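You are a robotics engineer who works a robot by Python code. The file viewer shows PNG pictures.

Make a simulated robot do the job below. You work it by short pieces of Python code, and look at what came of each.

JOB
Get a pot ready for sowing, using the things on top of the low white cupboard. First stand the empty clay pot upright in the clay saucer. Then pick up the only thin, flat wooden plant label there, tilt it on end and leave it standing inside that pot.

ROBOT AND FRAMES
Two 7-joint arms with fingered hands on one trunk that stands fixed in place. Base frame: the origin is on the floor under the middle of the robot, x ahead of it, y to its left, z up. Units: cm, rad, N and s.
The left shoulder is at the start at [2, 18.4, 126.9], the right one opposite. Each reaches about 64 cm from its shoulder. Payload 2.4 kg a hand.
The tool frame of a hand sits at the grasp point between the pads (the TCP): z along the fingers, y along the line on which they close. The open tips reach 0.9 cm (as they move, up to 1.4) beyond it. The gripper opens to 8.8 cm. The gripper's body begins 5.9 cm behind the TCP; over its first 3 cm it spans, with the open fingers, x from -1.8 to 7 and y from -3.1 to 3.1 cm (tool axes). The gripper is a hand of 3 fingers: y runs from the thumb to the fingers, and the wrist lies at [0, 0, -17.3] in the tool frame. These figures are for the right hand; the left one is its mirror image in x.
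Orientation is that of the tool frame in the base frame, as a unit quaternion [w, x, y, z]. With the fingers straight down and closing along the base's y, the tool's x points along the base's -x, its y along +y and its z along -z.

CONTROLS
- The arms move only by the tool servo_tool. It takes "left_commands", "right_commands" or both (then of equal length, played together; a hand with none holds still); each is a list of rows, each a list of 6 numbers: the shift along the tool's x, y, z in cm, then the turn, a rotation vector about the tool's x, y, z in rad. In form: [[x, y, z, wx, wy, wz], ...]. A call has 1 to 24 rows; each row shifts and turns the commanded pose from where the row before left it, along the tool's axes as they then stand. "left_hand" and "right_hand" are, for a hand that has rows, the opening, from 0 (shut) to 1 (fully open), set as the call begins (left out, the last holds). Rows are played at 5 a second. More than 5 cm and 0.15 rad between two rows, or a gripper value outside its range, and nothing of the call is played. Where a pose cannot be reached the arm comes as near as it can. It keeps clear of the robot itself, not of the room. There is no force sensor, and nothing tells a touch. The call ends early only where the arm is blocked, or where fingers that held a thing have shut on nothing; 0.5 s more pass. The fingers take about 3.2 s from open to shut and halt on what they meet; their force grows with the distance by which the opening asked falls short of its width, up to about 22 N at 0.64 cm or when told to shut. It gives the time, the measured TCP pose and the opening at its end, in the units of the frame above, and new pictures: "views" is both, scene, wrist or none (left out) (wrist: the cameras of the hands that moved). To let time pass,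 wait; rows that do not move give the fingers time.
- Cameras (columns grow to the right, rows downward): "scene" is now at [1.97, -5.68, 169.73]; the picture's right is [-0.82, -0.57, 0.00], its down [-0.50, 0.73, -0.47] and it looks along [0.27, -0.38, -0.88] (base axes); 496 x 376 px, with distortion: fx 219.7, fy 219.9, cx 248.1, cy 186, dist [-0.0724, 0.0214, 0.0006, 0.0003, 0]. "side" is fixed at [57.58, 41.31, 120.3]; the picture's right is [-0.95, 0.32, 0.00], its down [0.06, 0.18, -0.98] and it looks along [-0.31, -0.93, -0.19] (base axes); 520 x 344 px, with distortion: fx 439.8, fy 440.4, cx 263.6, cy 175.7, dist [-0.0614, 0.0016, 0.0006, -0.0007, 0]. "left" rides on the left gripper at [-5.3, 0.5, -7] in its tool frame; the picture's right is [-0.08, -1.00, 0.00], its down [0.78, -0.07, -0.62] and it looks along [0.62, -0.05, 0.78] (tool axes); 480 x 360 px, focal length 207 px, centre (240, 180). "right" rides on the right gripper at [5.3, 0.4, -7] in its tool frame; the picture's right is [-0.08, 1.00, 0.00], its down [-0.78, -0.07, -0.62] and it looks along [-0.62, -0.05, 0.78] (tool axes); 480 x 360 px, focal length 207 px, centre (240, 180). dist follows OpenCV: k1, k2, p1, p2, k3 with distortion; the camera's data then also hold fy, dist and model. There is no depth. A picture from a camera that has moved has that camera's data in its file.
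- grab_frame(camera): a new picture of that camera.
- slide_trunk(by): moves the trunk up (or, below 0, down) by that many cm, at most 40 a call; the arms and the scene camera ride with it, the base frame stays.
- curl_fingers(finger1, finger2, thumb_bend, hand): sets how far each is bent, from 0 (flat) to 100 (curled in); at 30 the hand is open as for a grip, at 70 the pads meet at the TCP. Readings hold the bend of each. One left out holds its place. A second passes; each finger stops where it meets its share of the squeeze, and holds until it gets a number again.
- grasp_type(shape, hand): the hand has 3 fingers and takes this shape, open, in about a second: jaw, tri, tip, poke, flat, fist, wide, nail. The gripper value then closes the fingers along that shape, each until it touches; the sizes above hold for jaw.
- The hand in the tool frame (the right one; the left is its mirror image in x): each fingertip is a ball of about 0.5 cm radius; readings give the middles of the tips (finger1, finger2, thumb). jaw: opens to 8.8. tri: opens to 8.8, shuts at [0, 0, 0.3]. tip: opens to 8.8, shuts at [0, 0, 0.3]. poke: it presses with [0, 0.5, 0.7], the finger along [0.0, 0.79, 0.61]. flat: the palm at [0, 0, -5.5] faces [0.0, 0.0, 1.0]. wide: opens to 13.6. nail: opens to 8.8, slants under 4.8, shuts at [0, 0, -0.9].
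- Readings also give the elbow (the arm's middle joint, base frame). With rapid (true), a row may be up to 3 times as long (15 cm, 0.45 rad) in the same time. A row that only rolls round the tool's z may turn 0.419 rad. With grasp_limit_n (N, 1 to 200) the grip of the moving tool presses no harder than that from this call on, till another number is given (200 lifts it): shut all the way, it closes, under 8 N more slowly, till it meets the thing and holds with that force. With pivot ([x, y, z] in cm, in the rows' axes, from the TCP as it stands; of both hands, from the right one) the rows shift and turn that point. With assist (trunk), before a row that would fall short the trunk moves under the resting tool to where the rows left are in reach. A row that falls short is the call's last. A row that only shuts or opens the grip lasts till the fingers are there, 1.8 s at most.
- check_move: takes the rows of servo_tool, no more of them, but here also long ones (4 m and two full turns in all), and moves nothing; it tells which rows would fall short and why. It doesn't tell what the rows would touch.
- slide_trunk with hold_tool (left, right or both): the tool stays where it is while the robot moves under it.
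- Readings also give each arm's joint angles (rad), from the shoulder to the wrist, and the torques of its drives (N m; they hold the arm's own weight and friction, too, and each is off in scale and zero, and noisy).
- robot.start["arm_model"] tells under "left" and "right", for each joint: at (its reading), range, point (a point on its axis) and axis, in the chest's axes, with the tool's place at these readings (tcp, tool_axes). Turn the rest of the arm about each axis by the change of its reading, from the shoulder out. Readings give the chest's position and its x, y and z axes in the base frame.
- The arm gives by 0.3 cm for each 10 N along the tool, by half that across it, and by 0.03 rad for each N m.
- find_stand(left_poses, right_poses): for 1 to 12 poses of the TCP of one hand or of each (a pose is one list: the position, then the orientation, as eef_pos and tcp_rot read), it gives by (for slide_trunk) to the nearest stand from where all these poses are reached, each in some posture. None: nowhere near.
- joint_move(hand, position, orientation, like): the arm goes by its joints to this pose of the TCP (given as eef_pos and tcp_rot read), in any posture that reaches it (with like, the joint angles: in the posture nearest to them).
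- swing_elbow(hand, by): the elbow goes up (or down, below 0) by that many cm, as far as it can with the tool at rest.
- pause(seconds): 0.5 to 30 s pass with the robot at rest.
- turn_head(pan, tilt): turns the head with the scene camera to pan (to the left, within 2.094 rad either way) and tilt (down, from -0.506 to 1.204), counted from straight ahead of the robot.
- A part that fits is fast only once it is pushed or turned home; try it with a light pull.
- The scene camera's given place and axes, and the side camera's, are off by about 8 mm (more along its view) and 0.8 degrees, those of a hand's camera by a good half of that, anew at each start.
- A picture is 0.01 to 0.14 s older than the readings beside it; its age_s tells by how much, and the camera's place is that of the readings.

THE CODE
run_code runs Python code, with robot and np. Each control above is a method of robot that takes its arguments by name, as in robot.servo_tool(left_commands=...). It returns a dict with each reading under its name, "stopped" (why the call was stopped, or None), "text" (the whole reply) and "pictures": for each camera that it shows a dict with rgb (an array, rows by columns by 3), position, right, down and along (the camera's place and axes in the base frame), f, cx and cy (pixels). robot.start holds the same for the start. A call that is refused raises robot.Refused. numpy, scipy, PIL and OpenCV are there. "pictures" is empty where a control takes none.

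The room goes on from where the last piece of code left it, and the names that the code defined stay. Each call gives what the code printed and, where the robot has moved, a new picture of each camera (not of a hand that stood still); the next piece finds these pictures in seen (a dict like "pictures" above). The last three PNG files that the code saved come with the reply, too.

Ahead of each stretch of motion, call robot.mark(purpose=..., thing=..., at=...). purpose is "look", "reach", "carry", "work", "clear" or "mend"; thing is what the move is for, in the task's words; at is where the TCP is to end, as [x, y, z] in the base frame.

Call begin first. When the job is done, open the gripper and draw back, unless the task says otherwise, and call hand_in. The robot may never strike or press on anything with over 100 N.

Request:
begin()

```text
The code runs in /workdir/runs/start0.
time_s: 0.0
left_eef_pos: [32.55, -1.1, 118.07]
left_tcp_rot: [0.001, 0.0, 1.0, 0.0]
left_width: 8.78
left_shape: jaw
left_bend: [30.0, 30.0, 30.0]
left_fingertips: [[-0.79, 4.87, 0.27], [0.76, 4.93, 0.35], [0.09, -4.99, 0.33]]
left_joint angles: [2.086, 0.124, 1.253, 1.499, 2.107, 1.393, -0.326]
left_joint torques: [8.09, 1.1, 1.36, -1.91, -0.09, 0.02, 0.0]
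left_elbow: [23.21, 18.76, 138.05]
right_eef_pos: [20.5, -25.18, 112.18]
right_tcp_rot: [0.0, 0.0, 1.0, 0.0]
right_width: 8.78
right_shape: jaw
right_bend: [30.0, 30.0, 30.0]
right_fingertips: [[0.75, 4.93, 0.29], [-0.82, 4.89, 0.42], [0.01, -5.09, 0.38]]
right_joint angles: [2.934, 0.284, -0.262, 2.482, -0.532, -0.433, -1.401]
right_joint torques: [3.18, -2.13, 0.41, -1.25, 0.06, -0.01, -0.02]
right_elbow: [9.22, -25.84, 148.44]
trunk travel left (down, up): [-48.2, 34.8]
chest position: [0.03, -0.02, 126.76]
chest axes: [[1.0, 0.0002, -0.0002], [-0.0002, 1.0, 0.0001], [0.0002, -0.0001, 1.0]]
head pan, tilt: [-0.965, 1.086]
at 0 s; pictures: scene, right, left, side
```

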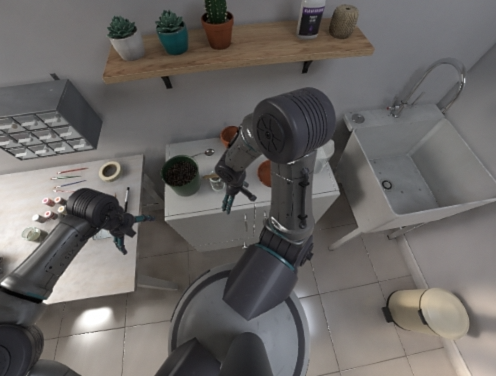

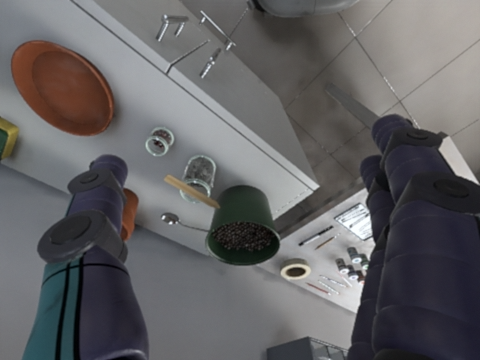

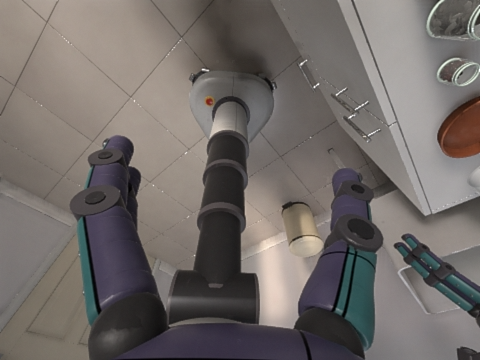

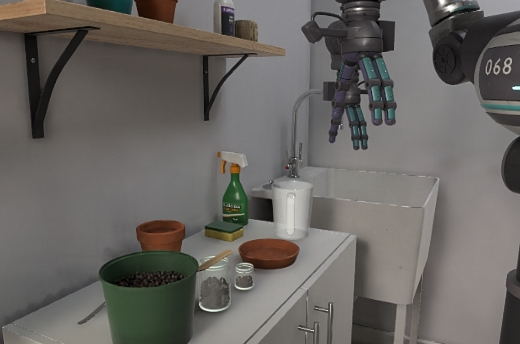

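```python
from PIL import Image
import cv2, json
S=robot.start
print(S.keys())
for k,v in S['pictures'].items():
    print(k,{a:b for a,b in v.items() if a!='rgb'})
print(S['arm_model'])
def up(p,name,box=None,s=3):
    im=Image.fromarray(np.asarray(p['rgb']).astype(np.uint8))
    if box: im=im.crop(box)
    im=im.resize((int(im.width*s),int(im.height*s)),Image.BICUBIC); im.save(name)
up(S['pictures']['side'],'a.png',(60,130,380,344),4)
up(S['pictures']['scene'],'b.png',(140,100,360,260),5)
up(S['pictures']['right'],'c.png',(0,0,330,300),4)
```

```text
dict_keys(['stopped', 'text', 'time_s', 'left_eef_pos', 'left_tcp_rot', 'left_width', 'left_shape', 'left_bend', 'left_fingertips', 'left_joint angles', 'left_joint torques', 'left_elbow', 'right_eef_pos', 'right_tcp_rot', 'right_width', 'right_shape', 'right_bend', 'right_fingertips', 'right_joint angles', 'right_joint torques', 'right_elbow', 'trunk travel left (down, up)', 'chest position', 'chest axes', 'head pan, tilt', 'pictures', 'arm_model'])
scene {'position': array([  1.97,  -5.68, 169.73]), 'right': array([-8.220e-01, -5.695e-01,  1.000e-04]), 'down': array([-0.5039,  0.7272, -0.4661]), 'along': array([ 0.2654, -0.3832, -0.8847]), 'f': 219.7, 'cx': 248.1, 'cy': 186.0, 'fy': 219.9, 'dist': array([-0.0724,  0.0214,  0.0006,  0.0003,  0.    ]), 'model': 'radial', 'age_s': 0.015}
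right {'position': array([ 15.33, -24.9 , 119.18]), 'right': array([ 8.380e-02,  9.965e-01, -5.000e-04]), 'down': array([ 0.7808, -0.0654,  0.6213]), 'along': array([ 0.6191, -0.0524, -0.7836]), 'f': 206.7, 'cx': 240.0, 'cy': 180.0, 'age_s': 0.018}
left {'position': array([ 37.8 ,  -0.58, 125.03]), 'right': array([ 8.610e-02, -9.963e-01, -3.000e-04]), 'down': array([-0.7821, -0.0678,  0.6195]), 'along': array([-0.6173, -0.053 , -0.785 ]), 'f': 206.7, 'cx': 240.0, 'cy': 180.0, 'age_s': 0.05}
side {'position': array([ 57.58,  41.31, 120.3 ]), 'right': array([-0.9482,  0.3178,  0.    ]), 'down': array([ 0.0593,  0.1769, -0.9824]), 'along': array([-0.3122, -0.9315, -0.1866]), 'f': 439.8, 'cx': 263.6, 'cy': 175.7, 'fy': 440.4, 'dist': array([-0.0614,  0.0016,  0.0006, -0.0007,  0.    ]), 'model': 'radial', 'age_s': 0.046}
{'left': {'at': [2.08637, 0.12427, 1.25384, 1.49871, 2.10626, 1.39225, -0.32725], 'range': [[-1.15192, 2.96706], [-0.40143, 2.56563], [-2.56563, 2.56563], [0.03491, 2.51327], [-2.86234, 2.86234], [-2.00713, 2.00713], [-3.00197, 3.00197]], 'point': [[1.97, 12.33, 0.02], [1.97, 18.44, 0.02], [8.17, 19.33, 3.53], [23.29, 18.94, 11.17], [27.74, 12.86, 11.24], [32.51, -1.13, 8.58], [32.52, -1.13, 3.08]], 'axis': [[0.0, -1.0, 0.0001], [-0.4932, 0.0001, 0.8699], [-0.8632, -0.124, -0.4894], [0.435, 0.3092, -0.8457], [-0.3177, 0.9315, 0.1772], [0.9465, 0.3226, 0.0014], [-0.0015, 0.0, 1.0]], 'slides': [False, False, False, False, False, False, False], 'tcp': [32.54, -1.13, -8.73], 'tool_axes': [[-1.0, -0.0012, -0.0015], [-0.0012, 1.0, 0.0], [0.0015, 0.0, -1.0]]}, 'right': {'at': [2.93355, 0.28519, -0.26215, 2.48203, -0.53215, -0.43267, -1.4022], 'range': [[-1.15192, 2.96706], [-0.40143, 2.56563], [-2.56563, 2.56563], [0.03491, 2.51327], [-2.86234, 2.86234], [-2.00713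, 2.00713], [-3.00197, 3.00197]], 'point': [[1.97, -12.31, 0.02], [1.97, -18.42, 0.02], [3.39, -20.44, 6.76], [9.14, -25.8, 21.78], [14.31, -26.28, 16.31], [20.52, -25.23, 2.68], [20.52, -25.23, -2.82]], 'axis': [[0.0, -1.0, 0.0001], [0.9785, 0.0, -0.2062], [0.1979, -0.2813, 0.939], [0.3097, 0.9268, 0.2124], [0.4135, 0.0699, -0.9078], [0.1676, -0.9859, 0.0005], [0.0002, -0.0004, -1.0]], 'slides': [False, False, False, False, False, False, False], 'tcp': [20.52, -25.23, -14.63], 'tool_axes': [[-1.0, 0.0001, -0.0002], [0.0001, 1.0, -0.0004], [0.0002, -0.0004, -1.0]]}}
at 0 s; pictures: a.png, b.png, c.png
```

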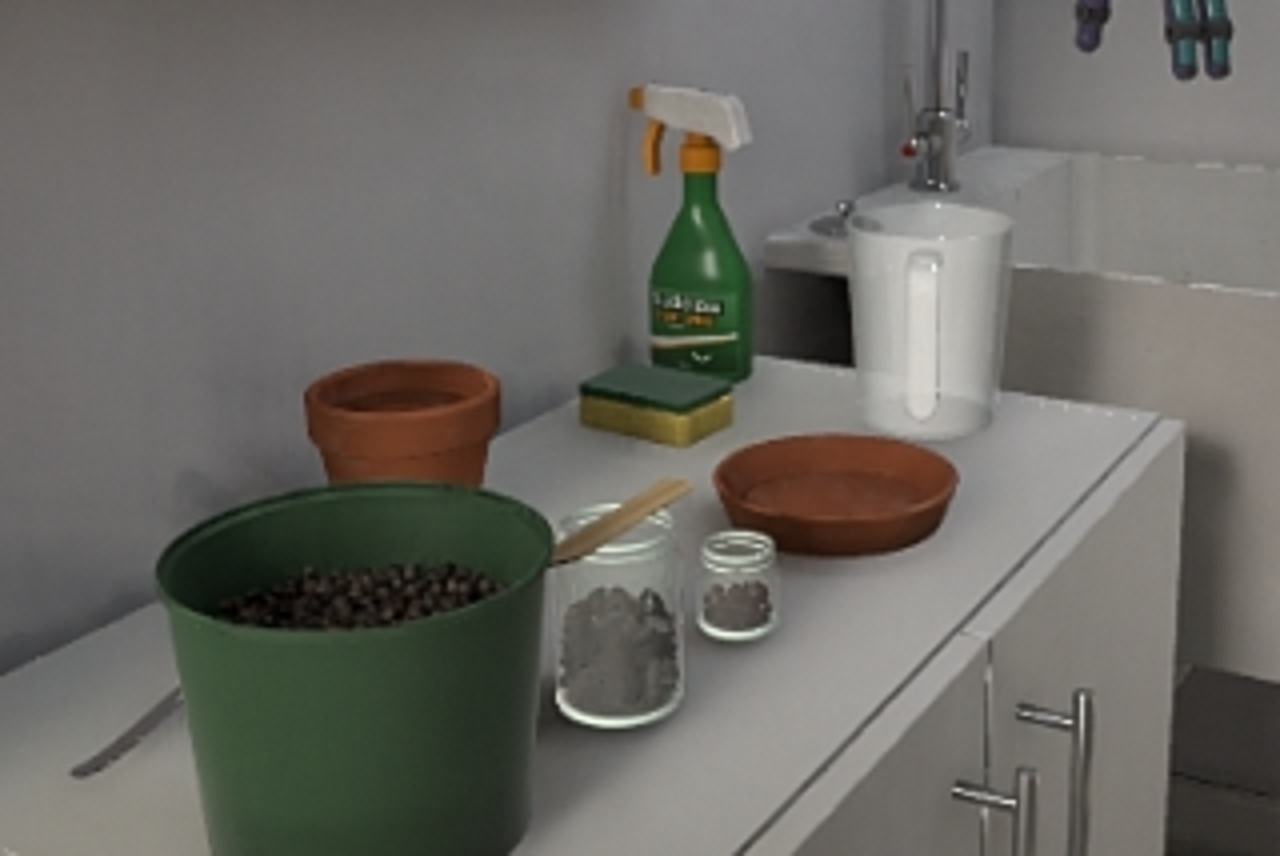

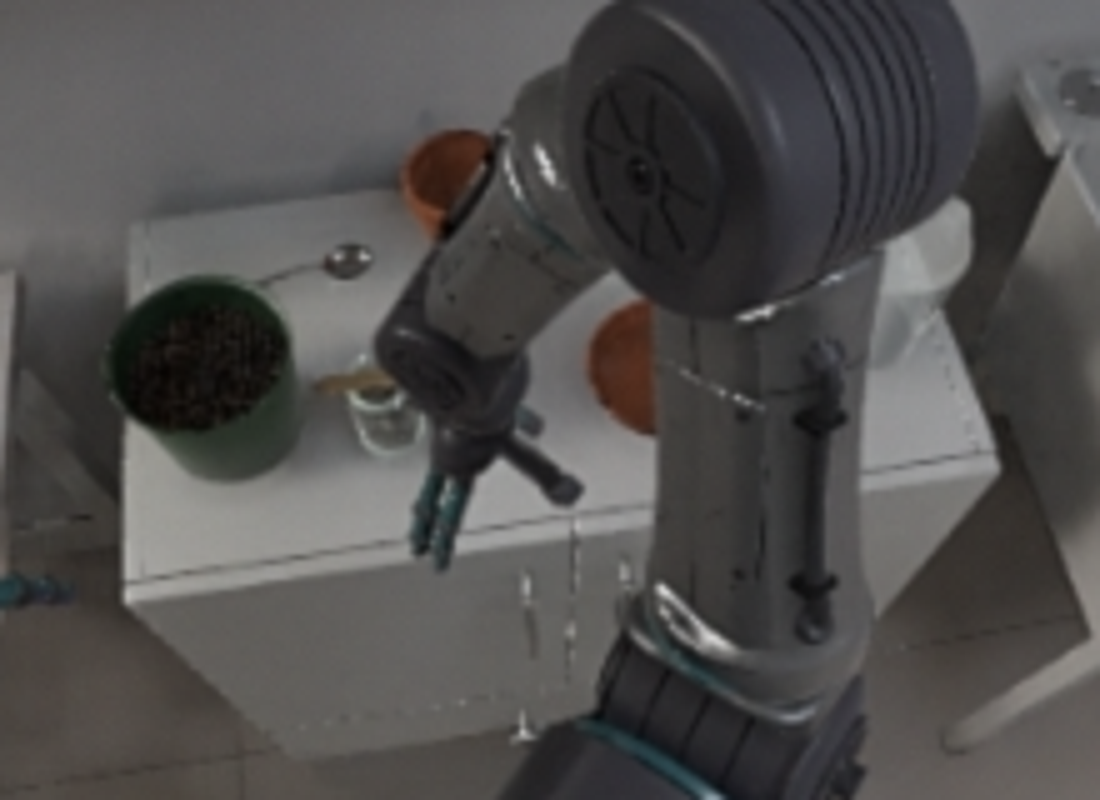

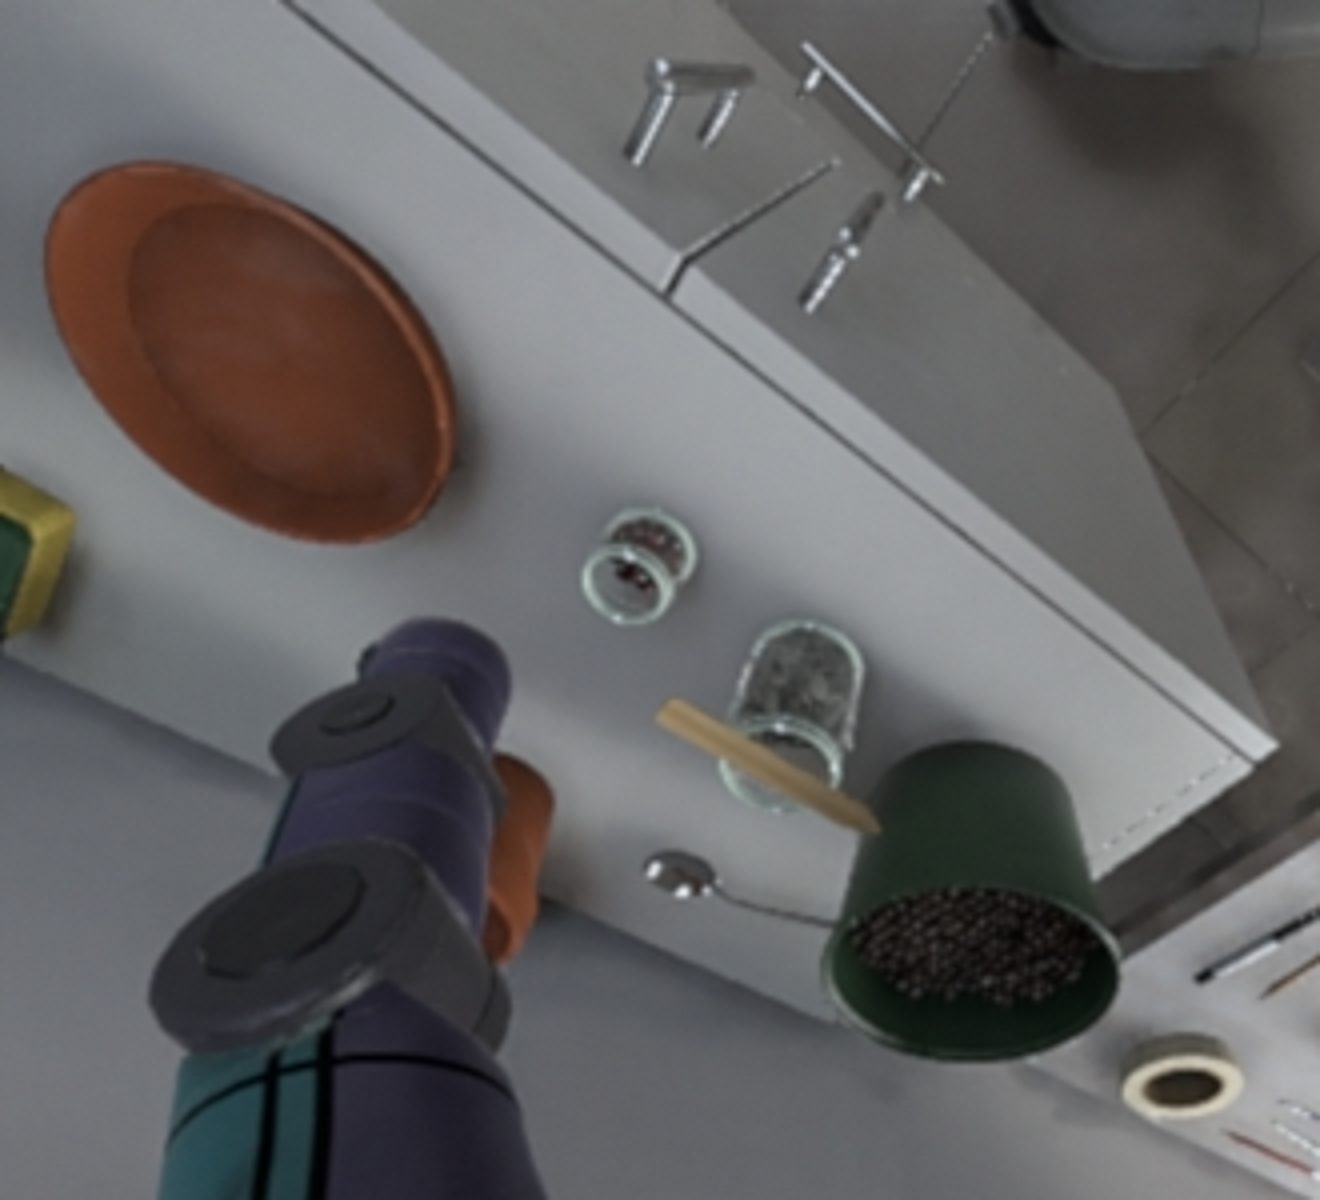

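```python
from scipy.spatial.transform import Rotation as Rot
from scipy.optimize import least_squares
def K(p):
    return np.array([[p['f'],0,p['cx']],[0,p.get('fy',p['f']),p['cy']],[0,0,1.]]), np.array(p.get('dist',np.zeros(5)),float)
def Rc(p): return np.array([p['right'],p['down'],p['along']],float)
def ray(p,uv):
    k,d=K(p); x=cv2.undistortPoints(np.array([[uv]],float),k,d)[0,0]
    v=Rc(p).T@np.array([x[0],x[1],1]); return np.array(p['position'],float),v/np.linalg.norm(v)
def proj(p,P):
    P=np.atleast_2d(np.array(P,float)); k,d=K(p)
    c=(P-np.array(p['position']))@Rc(p).T
    return cv2.projectPoints(c,np.zeros(3),np.zeros(3),k,d)[0][:,0]
def onz(p,uv,z):
    o,v=ray(p,uv); return o+v*(z-o[2])/v[2]
def tri(*obs):
    A=np.zeros((3,3));b=np.zeros(3);L=[]
    for p,uv in obs:
        o,v=ray(p,uv);M=np.eye(3)-np.outer(v,v);A+=M;b+=M@o;L.append((o,M))
    X=np.linalg.solve(A,b)
    return X.round(2),[round(float(np.linalg.norm(M@(X-o))),2) for o,M in L]
P0=S['pictures']; sd=P0['side'];sc=P0['scene'];rt=P0['right'];lf=P0['left']
a=lambda x,y:(60+(x+.5)/4-.5,130+(y+.5)/4-.5)
b=lambda x,y:(140+(x+.5)/5-.5,100+(y+.5)/5-.5)
c=lambda x,y:((x+.5)/4-.5,(y+.5)/4-.5)
print('label blunt',tri((sd,a(680,484)),(rt,c(665,708))))
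print('label tip',tri((sc,b(313,386)),(rt,c(880,830))))
print('saucer c',tri((sd,a(836,477)),(rt,c(255,350))))
print('smalljar top',tri((sd,a(738,545)),(rt,c(628,583))))
print('jar top',tri((sd,a(615,525)),(rt,c(781,762)),(sc,b(378,385))))
print('door gap top',tri((sd,a(962,632)),(rt,c(668,293))))
print('corner near left',tri((sc,b(126,603)),(rt,c(1277,745))))
print('corner near right',tri((sc,b(998,468)),(sd,a(1183,423))))
print('spoon',tri((sc,b(348,260)),(rt,c(680,873))))
print('pot',tri((sc,b(457,177)),(sd,a(403,386))))
print('green',tri((sc,b(200,355)),(sd,a(355,560)),(rt,c(970,972))))
up(P0['left'],'a.png',(340,0,480,230),5)
```

```text
label blunt (array([ 37.33, -40.5 ,  88.97]), [0.06, 0.06])
label tip (array([ 42.7 , -31.43,  92.55]), [0.5, 0.5])
saucer c (array([ 22.87, -56.37,  81.73]), [0.74, 0.74])
smalljar top (array([ 33.53, -42.58,  84.25]), [0.31, 0.31])
jar top (array([ 41.12, -36.38,  88.64]), [0.51, 0.42, 0.65])
door gap top (array([ 22.28, -38.49,  79.5 ]), [0.38, 0.38])
corner near left (array([ 46.6 , -10.02,  83.95]), [0.29, 0.29])
corner near right (array([ -7.35, -66.33,  79.05]), [0.5, 0.5])
spoon (array([ 53.67, -46.69,  84.27]), [0.67, 0.67])
pot (array([ 48.81, -58.54,  89.57]), [0.59, 0.59])
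green (array([ 53.69, -28.36,  92.07]), [0.93, 0.37, 0.76])
at 0 s; pictures: a.png
```

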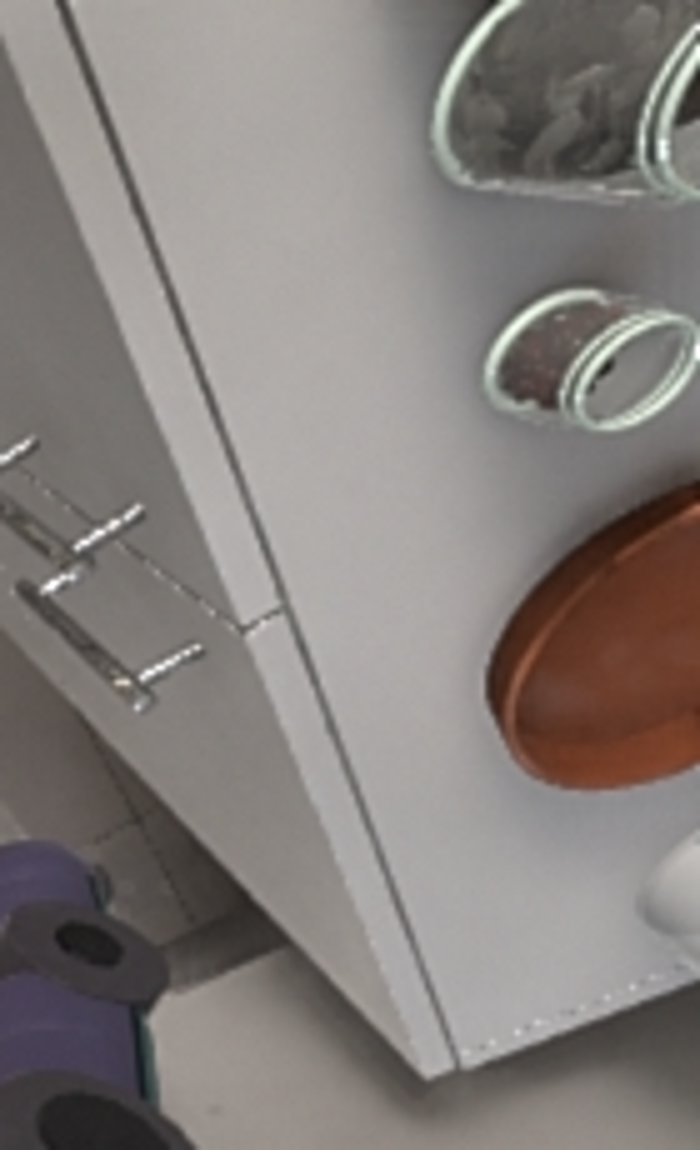

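```python
def grab(cam,n=6):
    ps=[]
    for i in range(n):
        r=robot.grab_frame(camera=cam); ps.append(r['pictures'][cam])
    p=dict(ps[0]); p['rgb']=np.mean([np.asarray(q['rgb'],float) for q in ps],0).round().astype(np.uint8)
    for k in ['position','right','down','along']: p[k]=np.mean([q[k] for q in ps],0)
    return p
G0={k:grab(k) for k in ['scene','side','right','left']}
from PIL import ImageDraw
def view(p,name,box=None,s=4,pts=None,lines=None,gamma=1.0,step=10):
    arr=np.asarray(p['rgb']).astype(float)
    if gamma!=1: arr=255*(arr/255)**gamma
    im=Image.fromarray(arr.astype(np.uint8))
    if box is None: box=(0,0,im.width,im.height)
    im=im.crop(box); im=im.resize((int(im.width*s),int(im.height*s)),Image.BICUBIC)
    d=ImageDraw.Draw(im)
    f=lambda u,v:((u-box[0]+.5)*s-.5,(v-box[1]+.5)*s-.5)
    for u in range((box[0]//step+1)*step,box[2],step):
        x=f(u,0)[0]; d.line([(x,0),(x,6)],fill='yellow'); d.text((x-8,7),str(u),fill='yellow')
    for v in range((box[1]//step+1)*step,box[3],step):
        y=f(0,v)[1]; d.line([(0,y),(6,y)],fill='yellow'); d.text((8,y-5),str(v),fill='yellow')
    if pts is not None:
        for u,v in pts:
            x,y=f(u,v); d.ellipse([x-2,y-2,x+2,y+2],outline='red')
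    if lines is not None:
        for L in lines: d.line([f(u,v) for u,v in L],fill='cyan')
    im.save(name)
def q2R(q): return Rot.from_quat([q[1],q[2],q[3],q[0]]).as_matrix()
def R2q(R):
    q=Rot.from_matrix(R).as_quat(); return [q[3],q[0],q[1],q[2]]
def tips(r,h): return np.array(r[h+'_eef_pos'])+np.array(r[h+'_fingertips'])@q2R(r[h+'_tcp_rot']).T
T=np.vstack([tips(S,'left'),tips(S,'right')])
for k in G0: print(k,proj(G0[k],T).round(1).tolist())
view(G0['side'],'a.png',(310,90,410,170),10,proj(G0['side'],T),gamma=.7)
view(G0['scene'],'b.png',(100,170,270,270),7,proj(G0['scene'],T),gamma=.7)
view(G0['left'],'c.png',(370,200,480,320),8,proj(G0['left'],T),gamma=.7)
```

```text
scene [[116.9, 250.4], [121.1, 254.6], [149.1, 220.2], [225.5, 212.4], [221.3, 209.5], [244.0, 185.3]]
side [[376.0, 118.5], [389.7, 119.1], [336.7, 114.1], [364.6, 145.5], [355.9, 146.6], [331.9, 139.9]]
right [[819.5, 398.3], [871.0, 391.6], [628.1, 396.4], [366.2, 145.2], [353.6, 174.8], [130.3, 175.4]]
left [[121.1, 147.6], [129.9, 177.1], [351.7, 180.7], [405.8, 247.2], [414.1, 237.4], [496.4, 247.1]]
at 0 s; pictures: a.png, b.png, c.png
```

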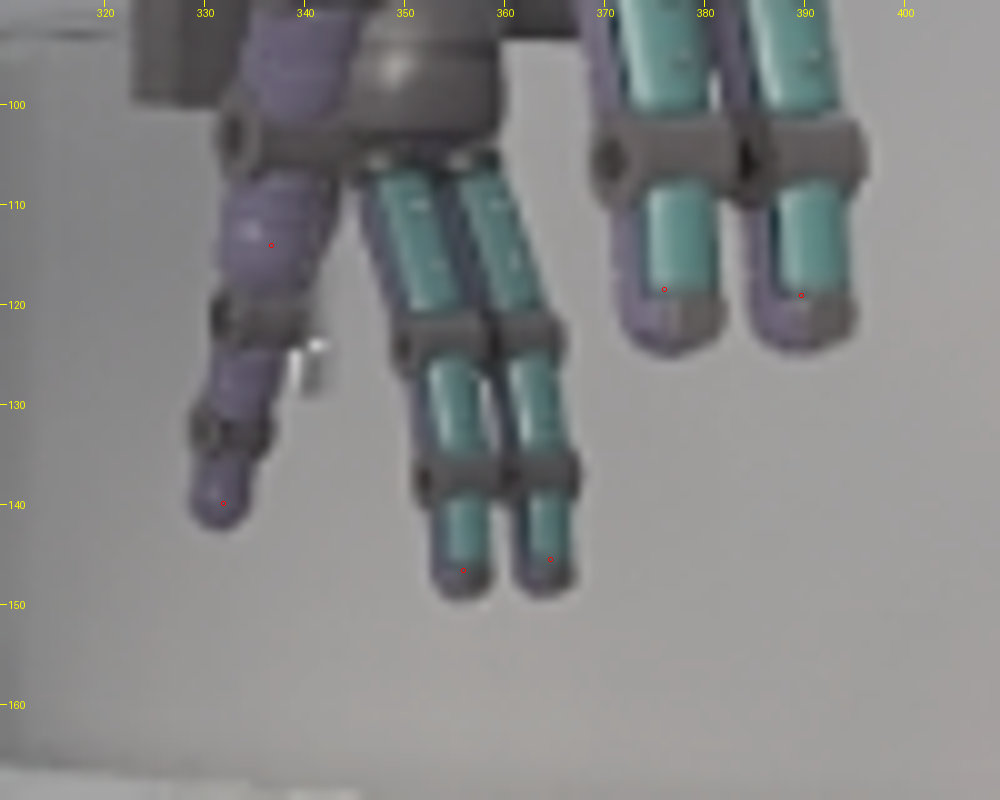

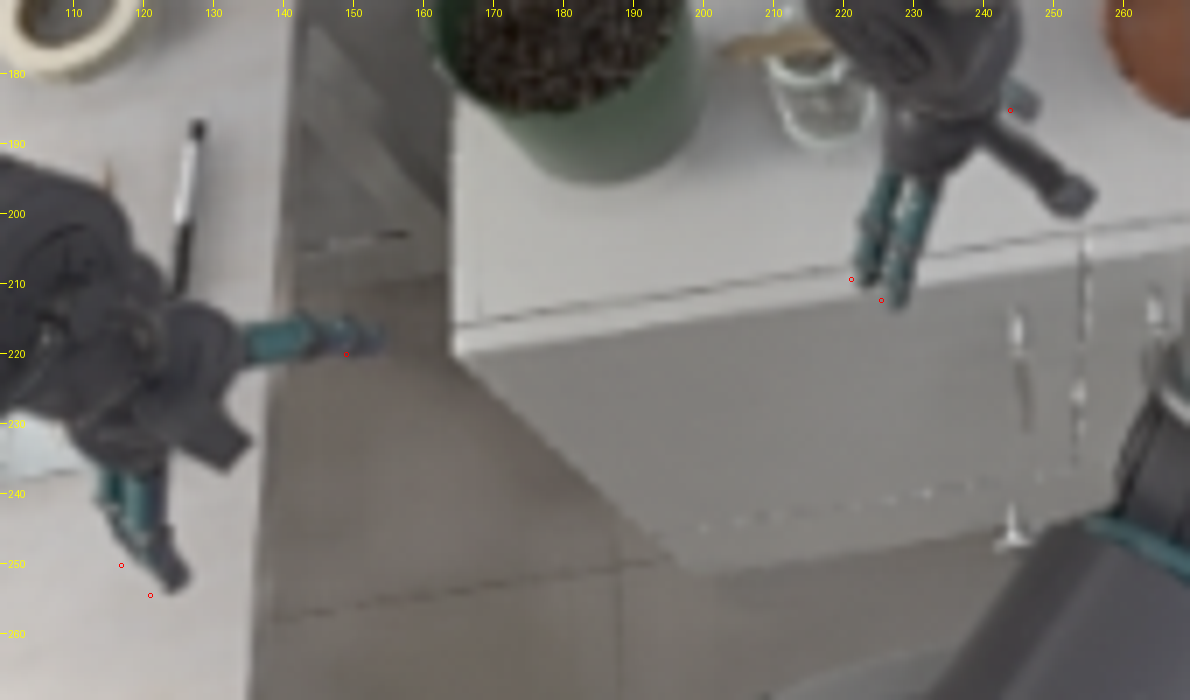

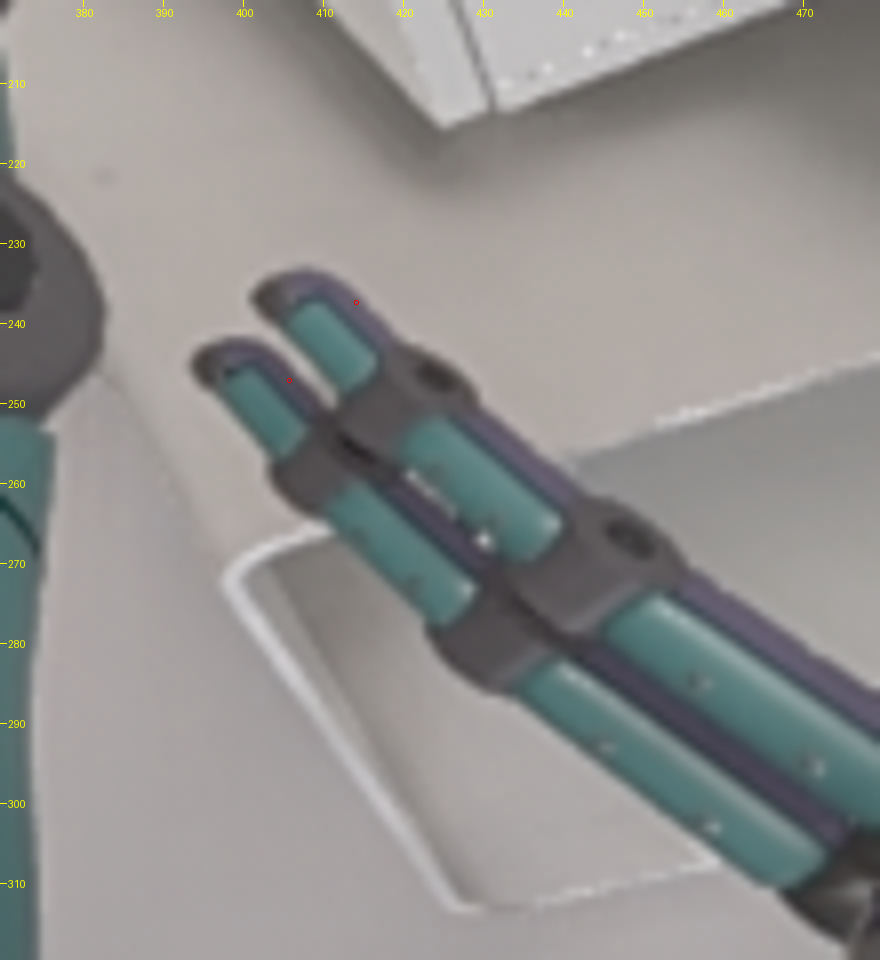

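```python
view(G0['side'],'a.png',(90,200,270,320),7,gamma=.7)
view(G0['side'],'b.png',(220,200,370,344),8,gamma=.7)
view(G0['scene'],'c.png',(150,110,350,230),7,gamma=.7)
```

```text
at 0 s; pictures: a.png, b.png, c.png
```

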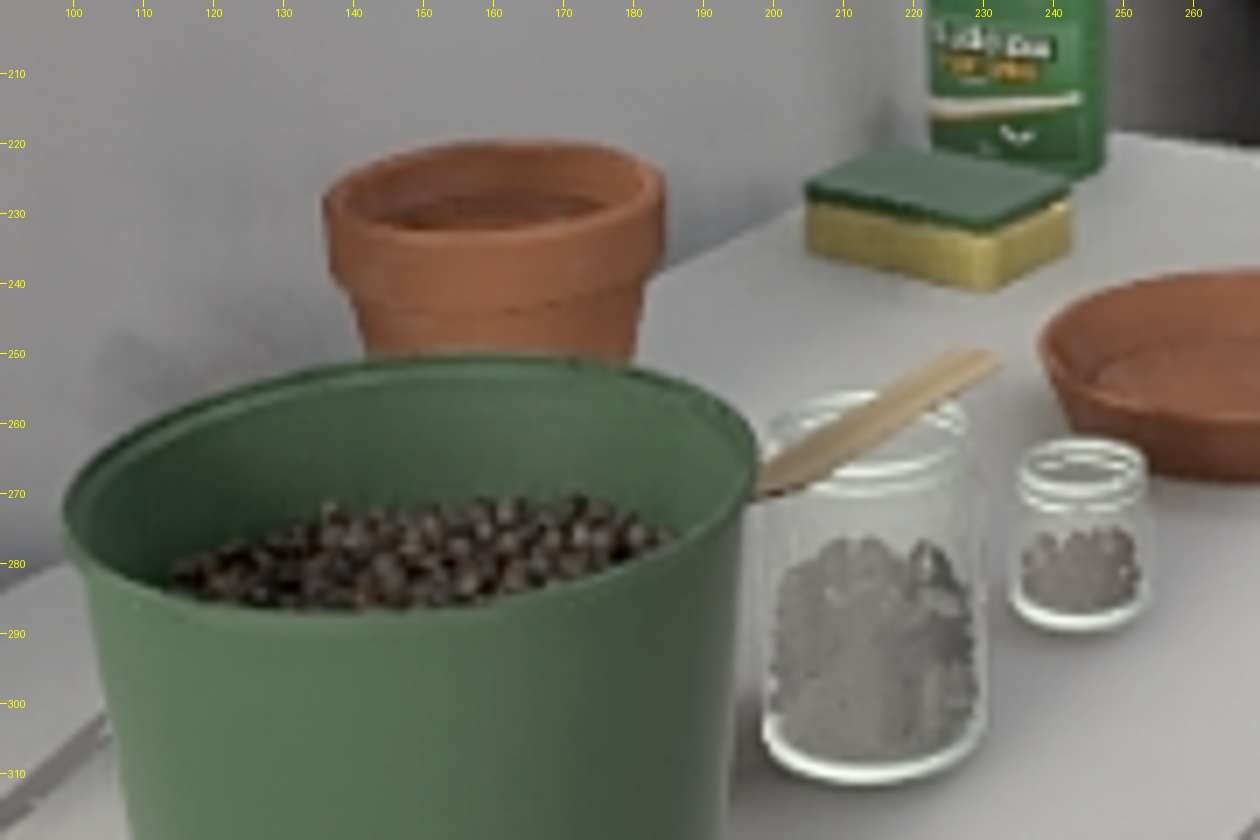

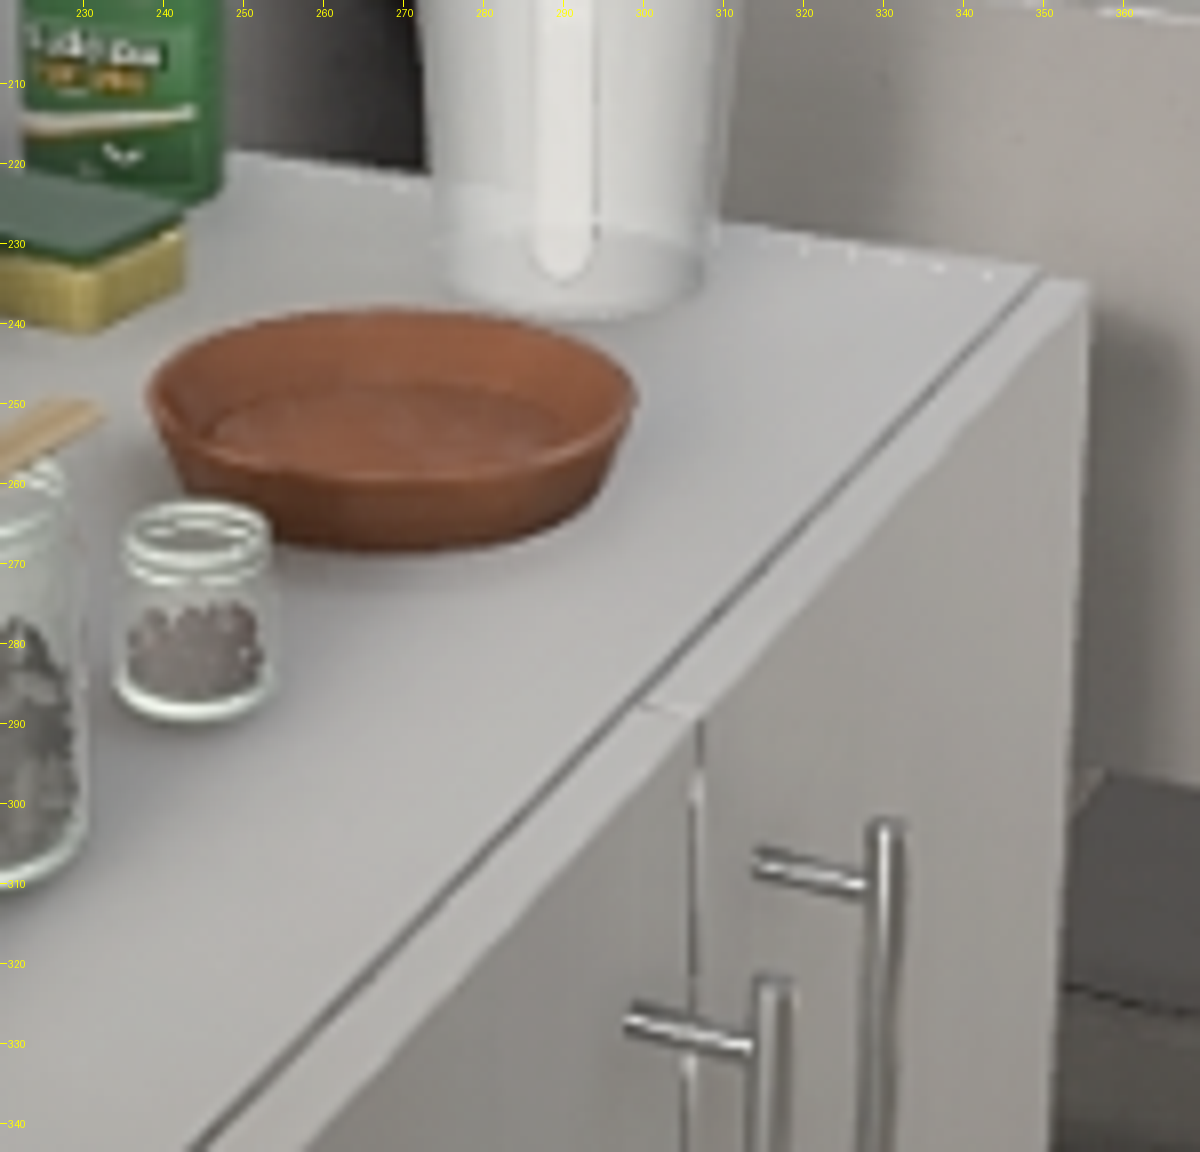

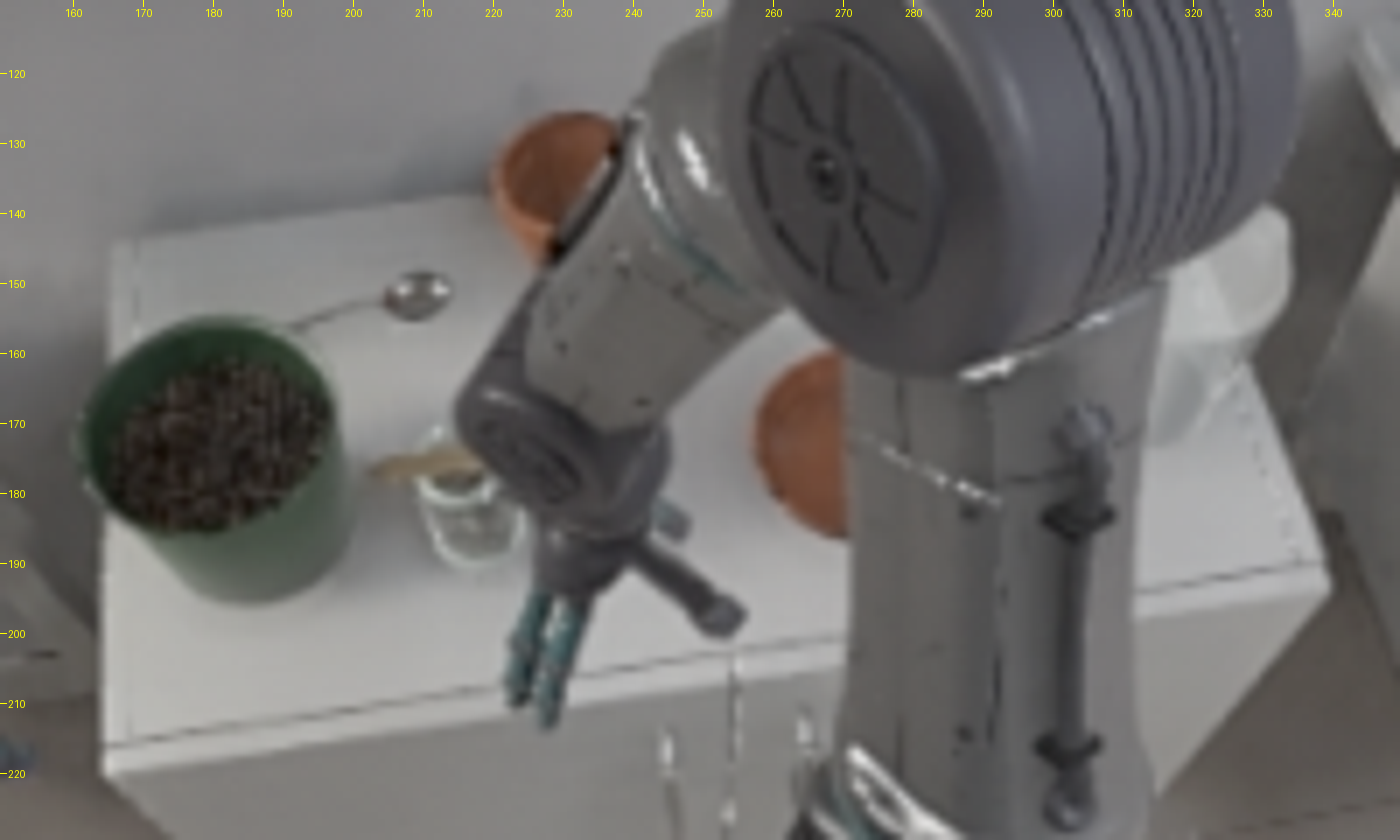

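```python
view(G0['right'],'a.png',(0,0,250,170),5,proj(G0['right'],T),gamma=.7)
view(G0['right'],'b.png',(80,110,330,290),5,proj(G0['right'],T),gamma=.7)
view(G0['left'],'c.png',(280,0,480,230),5,proj(G0['left'],T),gamma=.7)
```

```text
at 0 s; pictures: a.png, b.png, c.png
```

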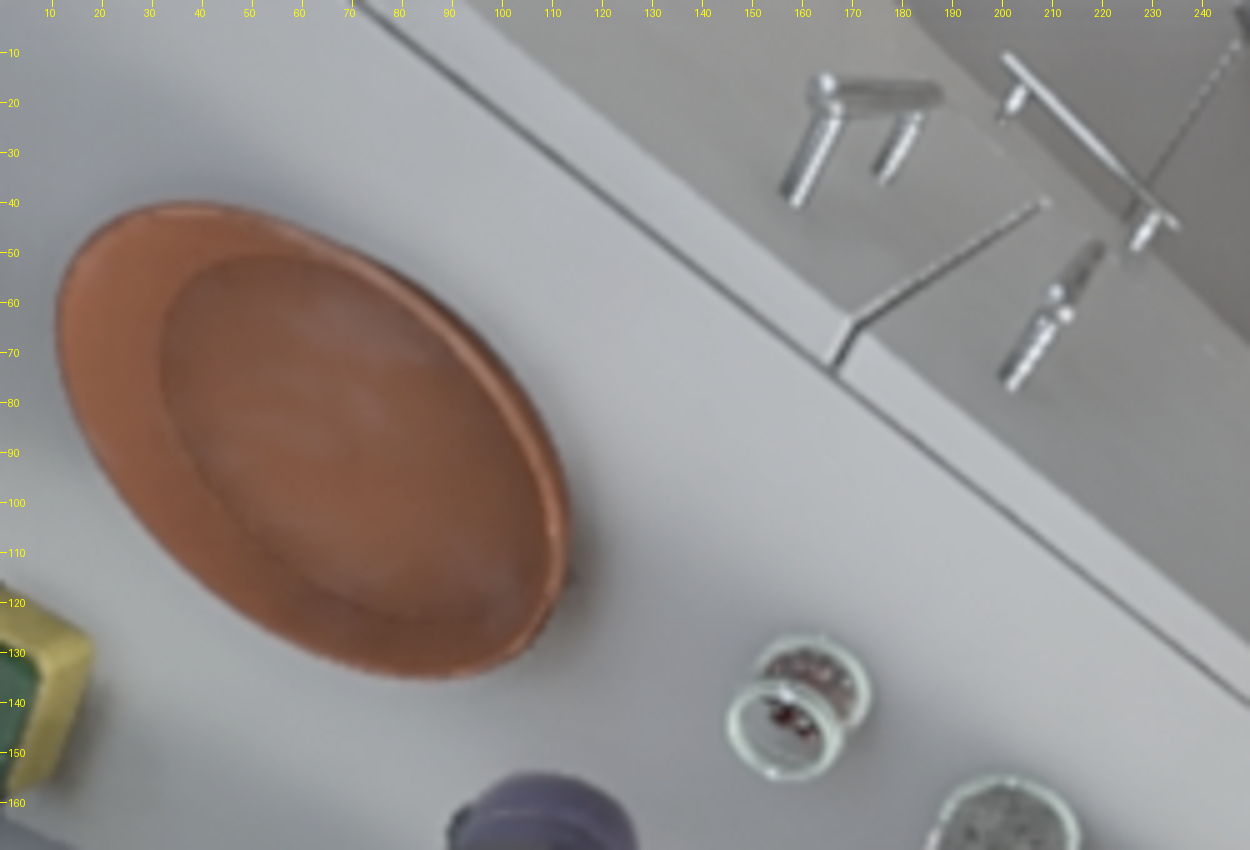

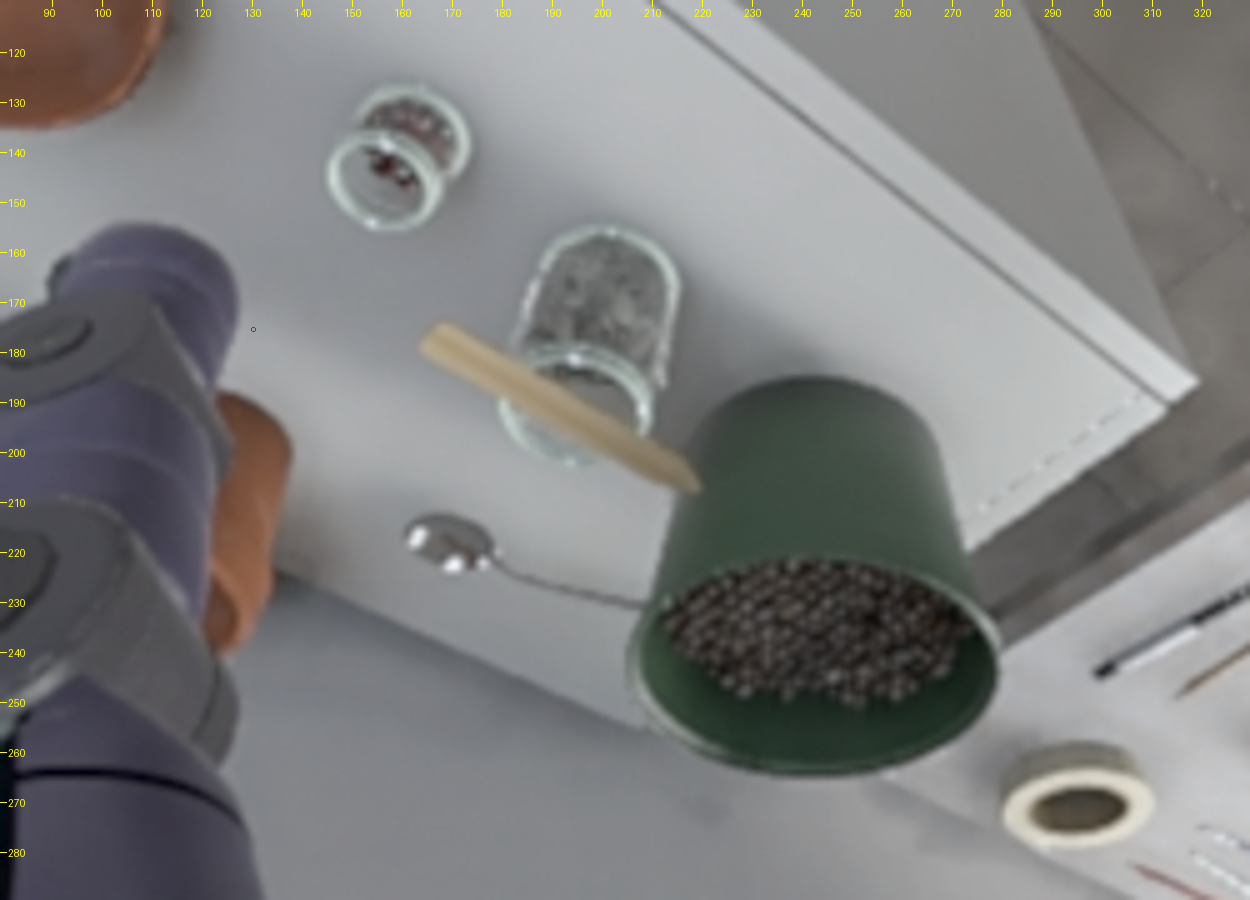

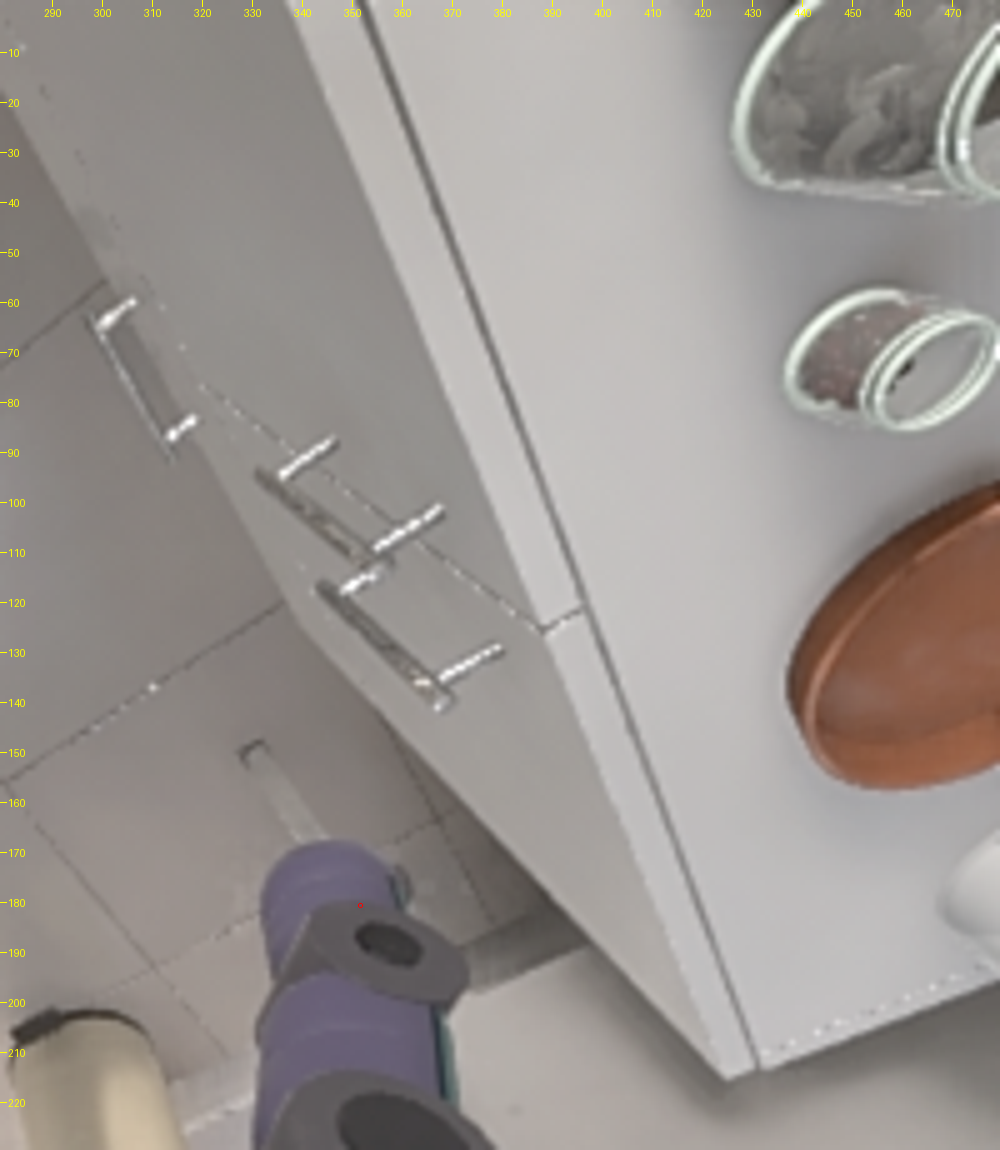

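```python
view(G0['right'],'a.png',(330,90,480,230),6,proj(G0['right'],T),gamma=.5)
view(G0['left'],'b.png',(60,110,180,230),6,proj(G0['left'],T),gamma=.5)
view(G0['scene'],'c.png',None,3,gamma=.7,step=20)
```

```text
at 0 s; pictures: a.png, b.png, c.png
```

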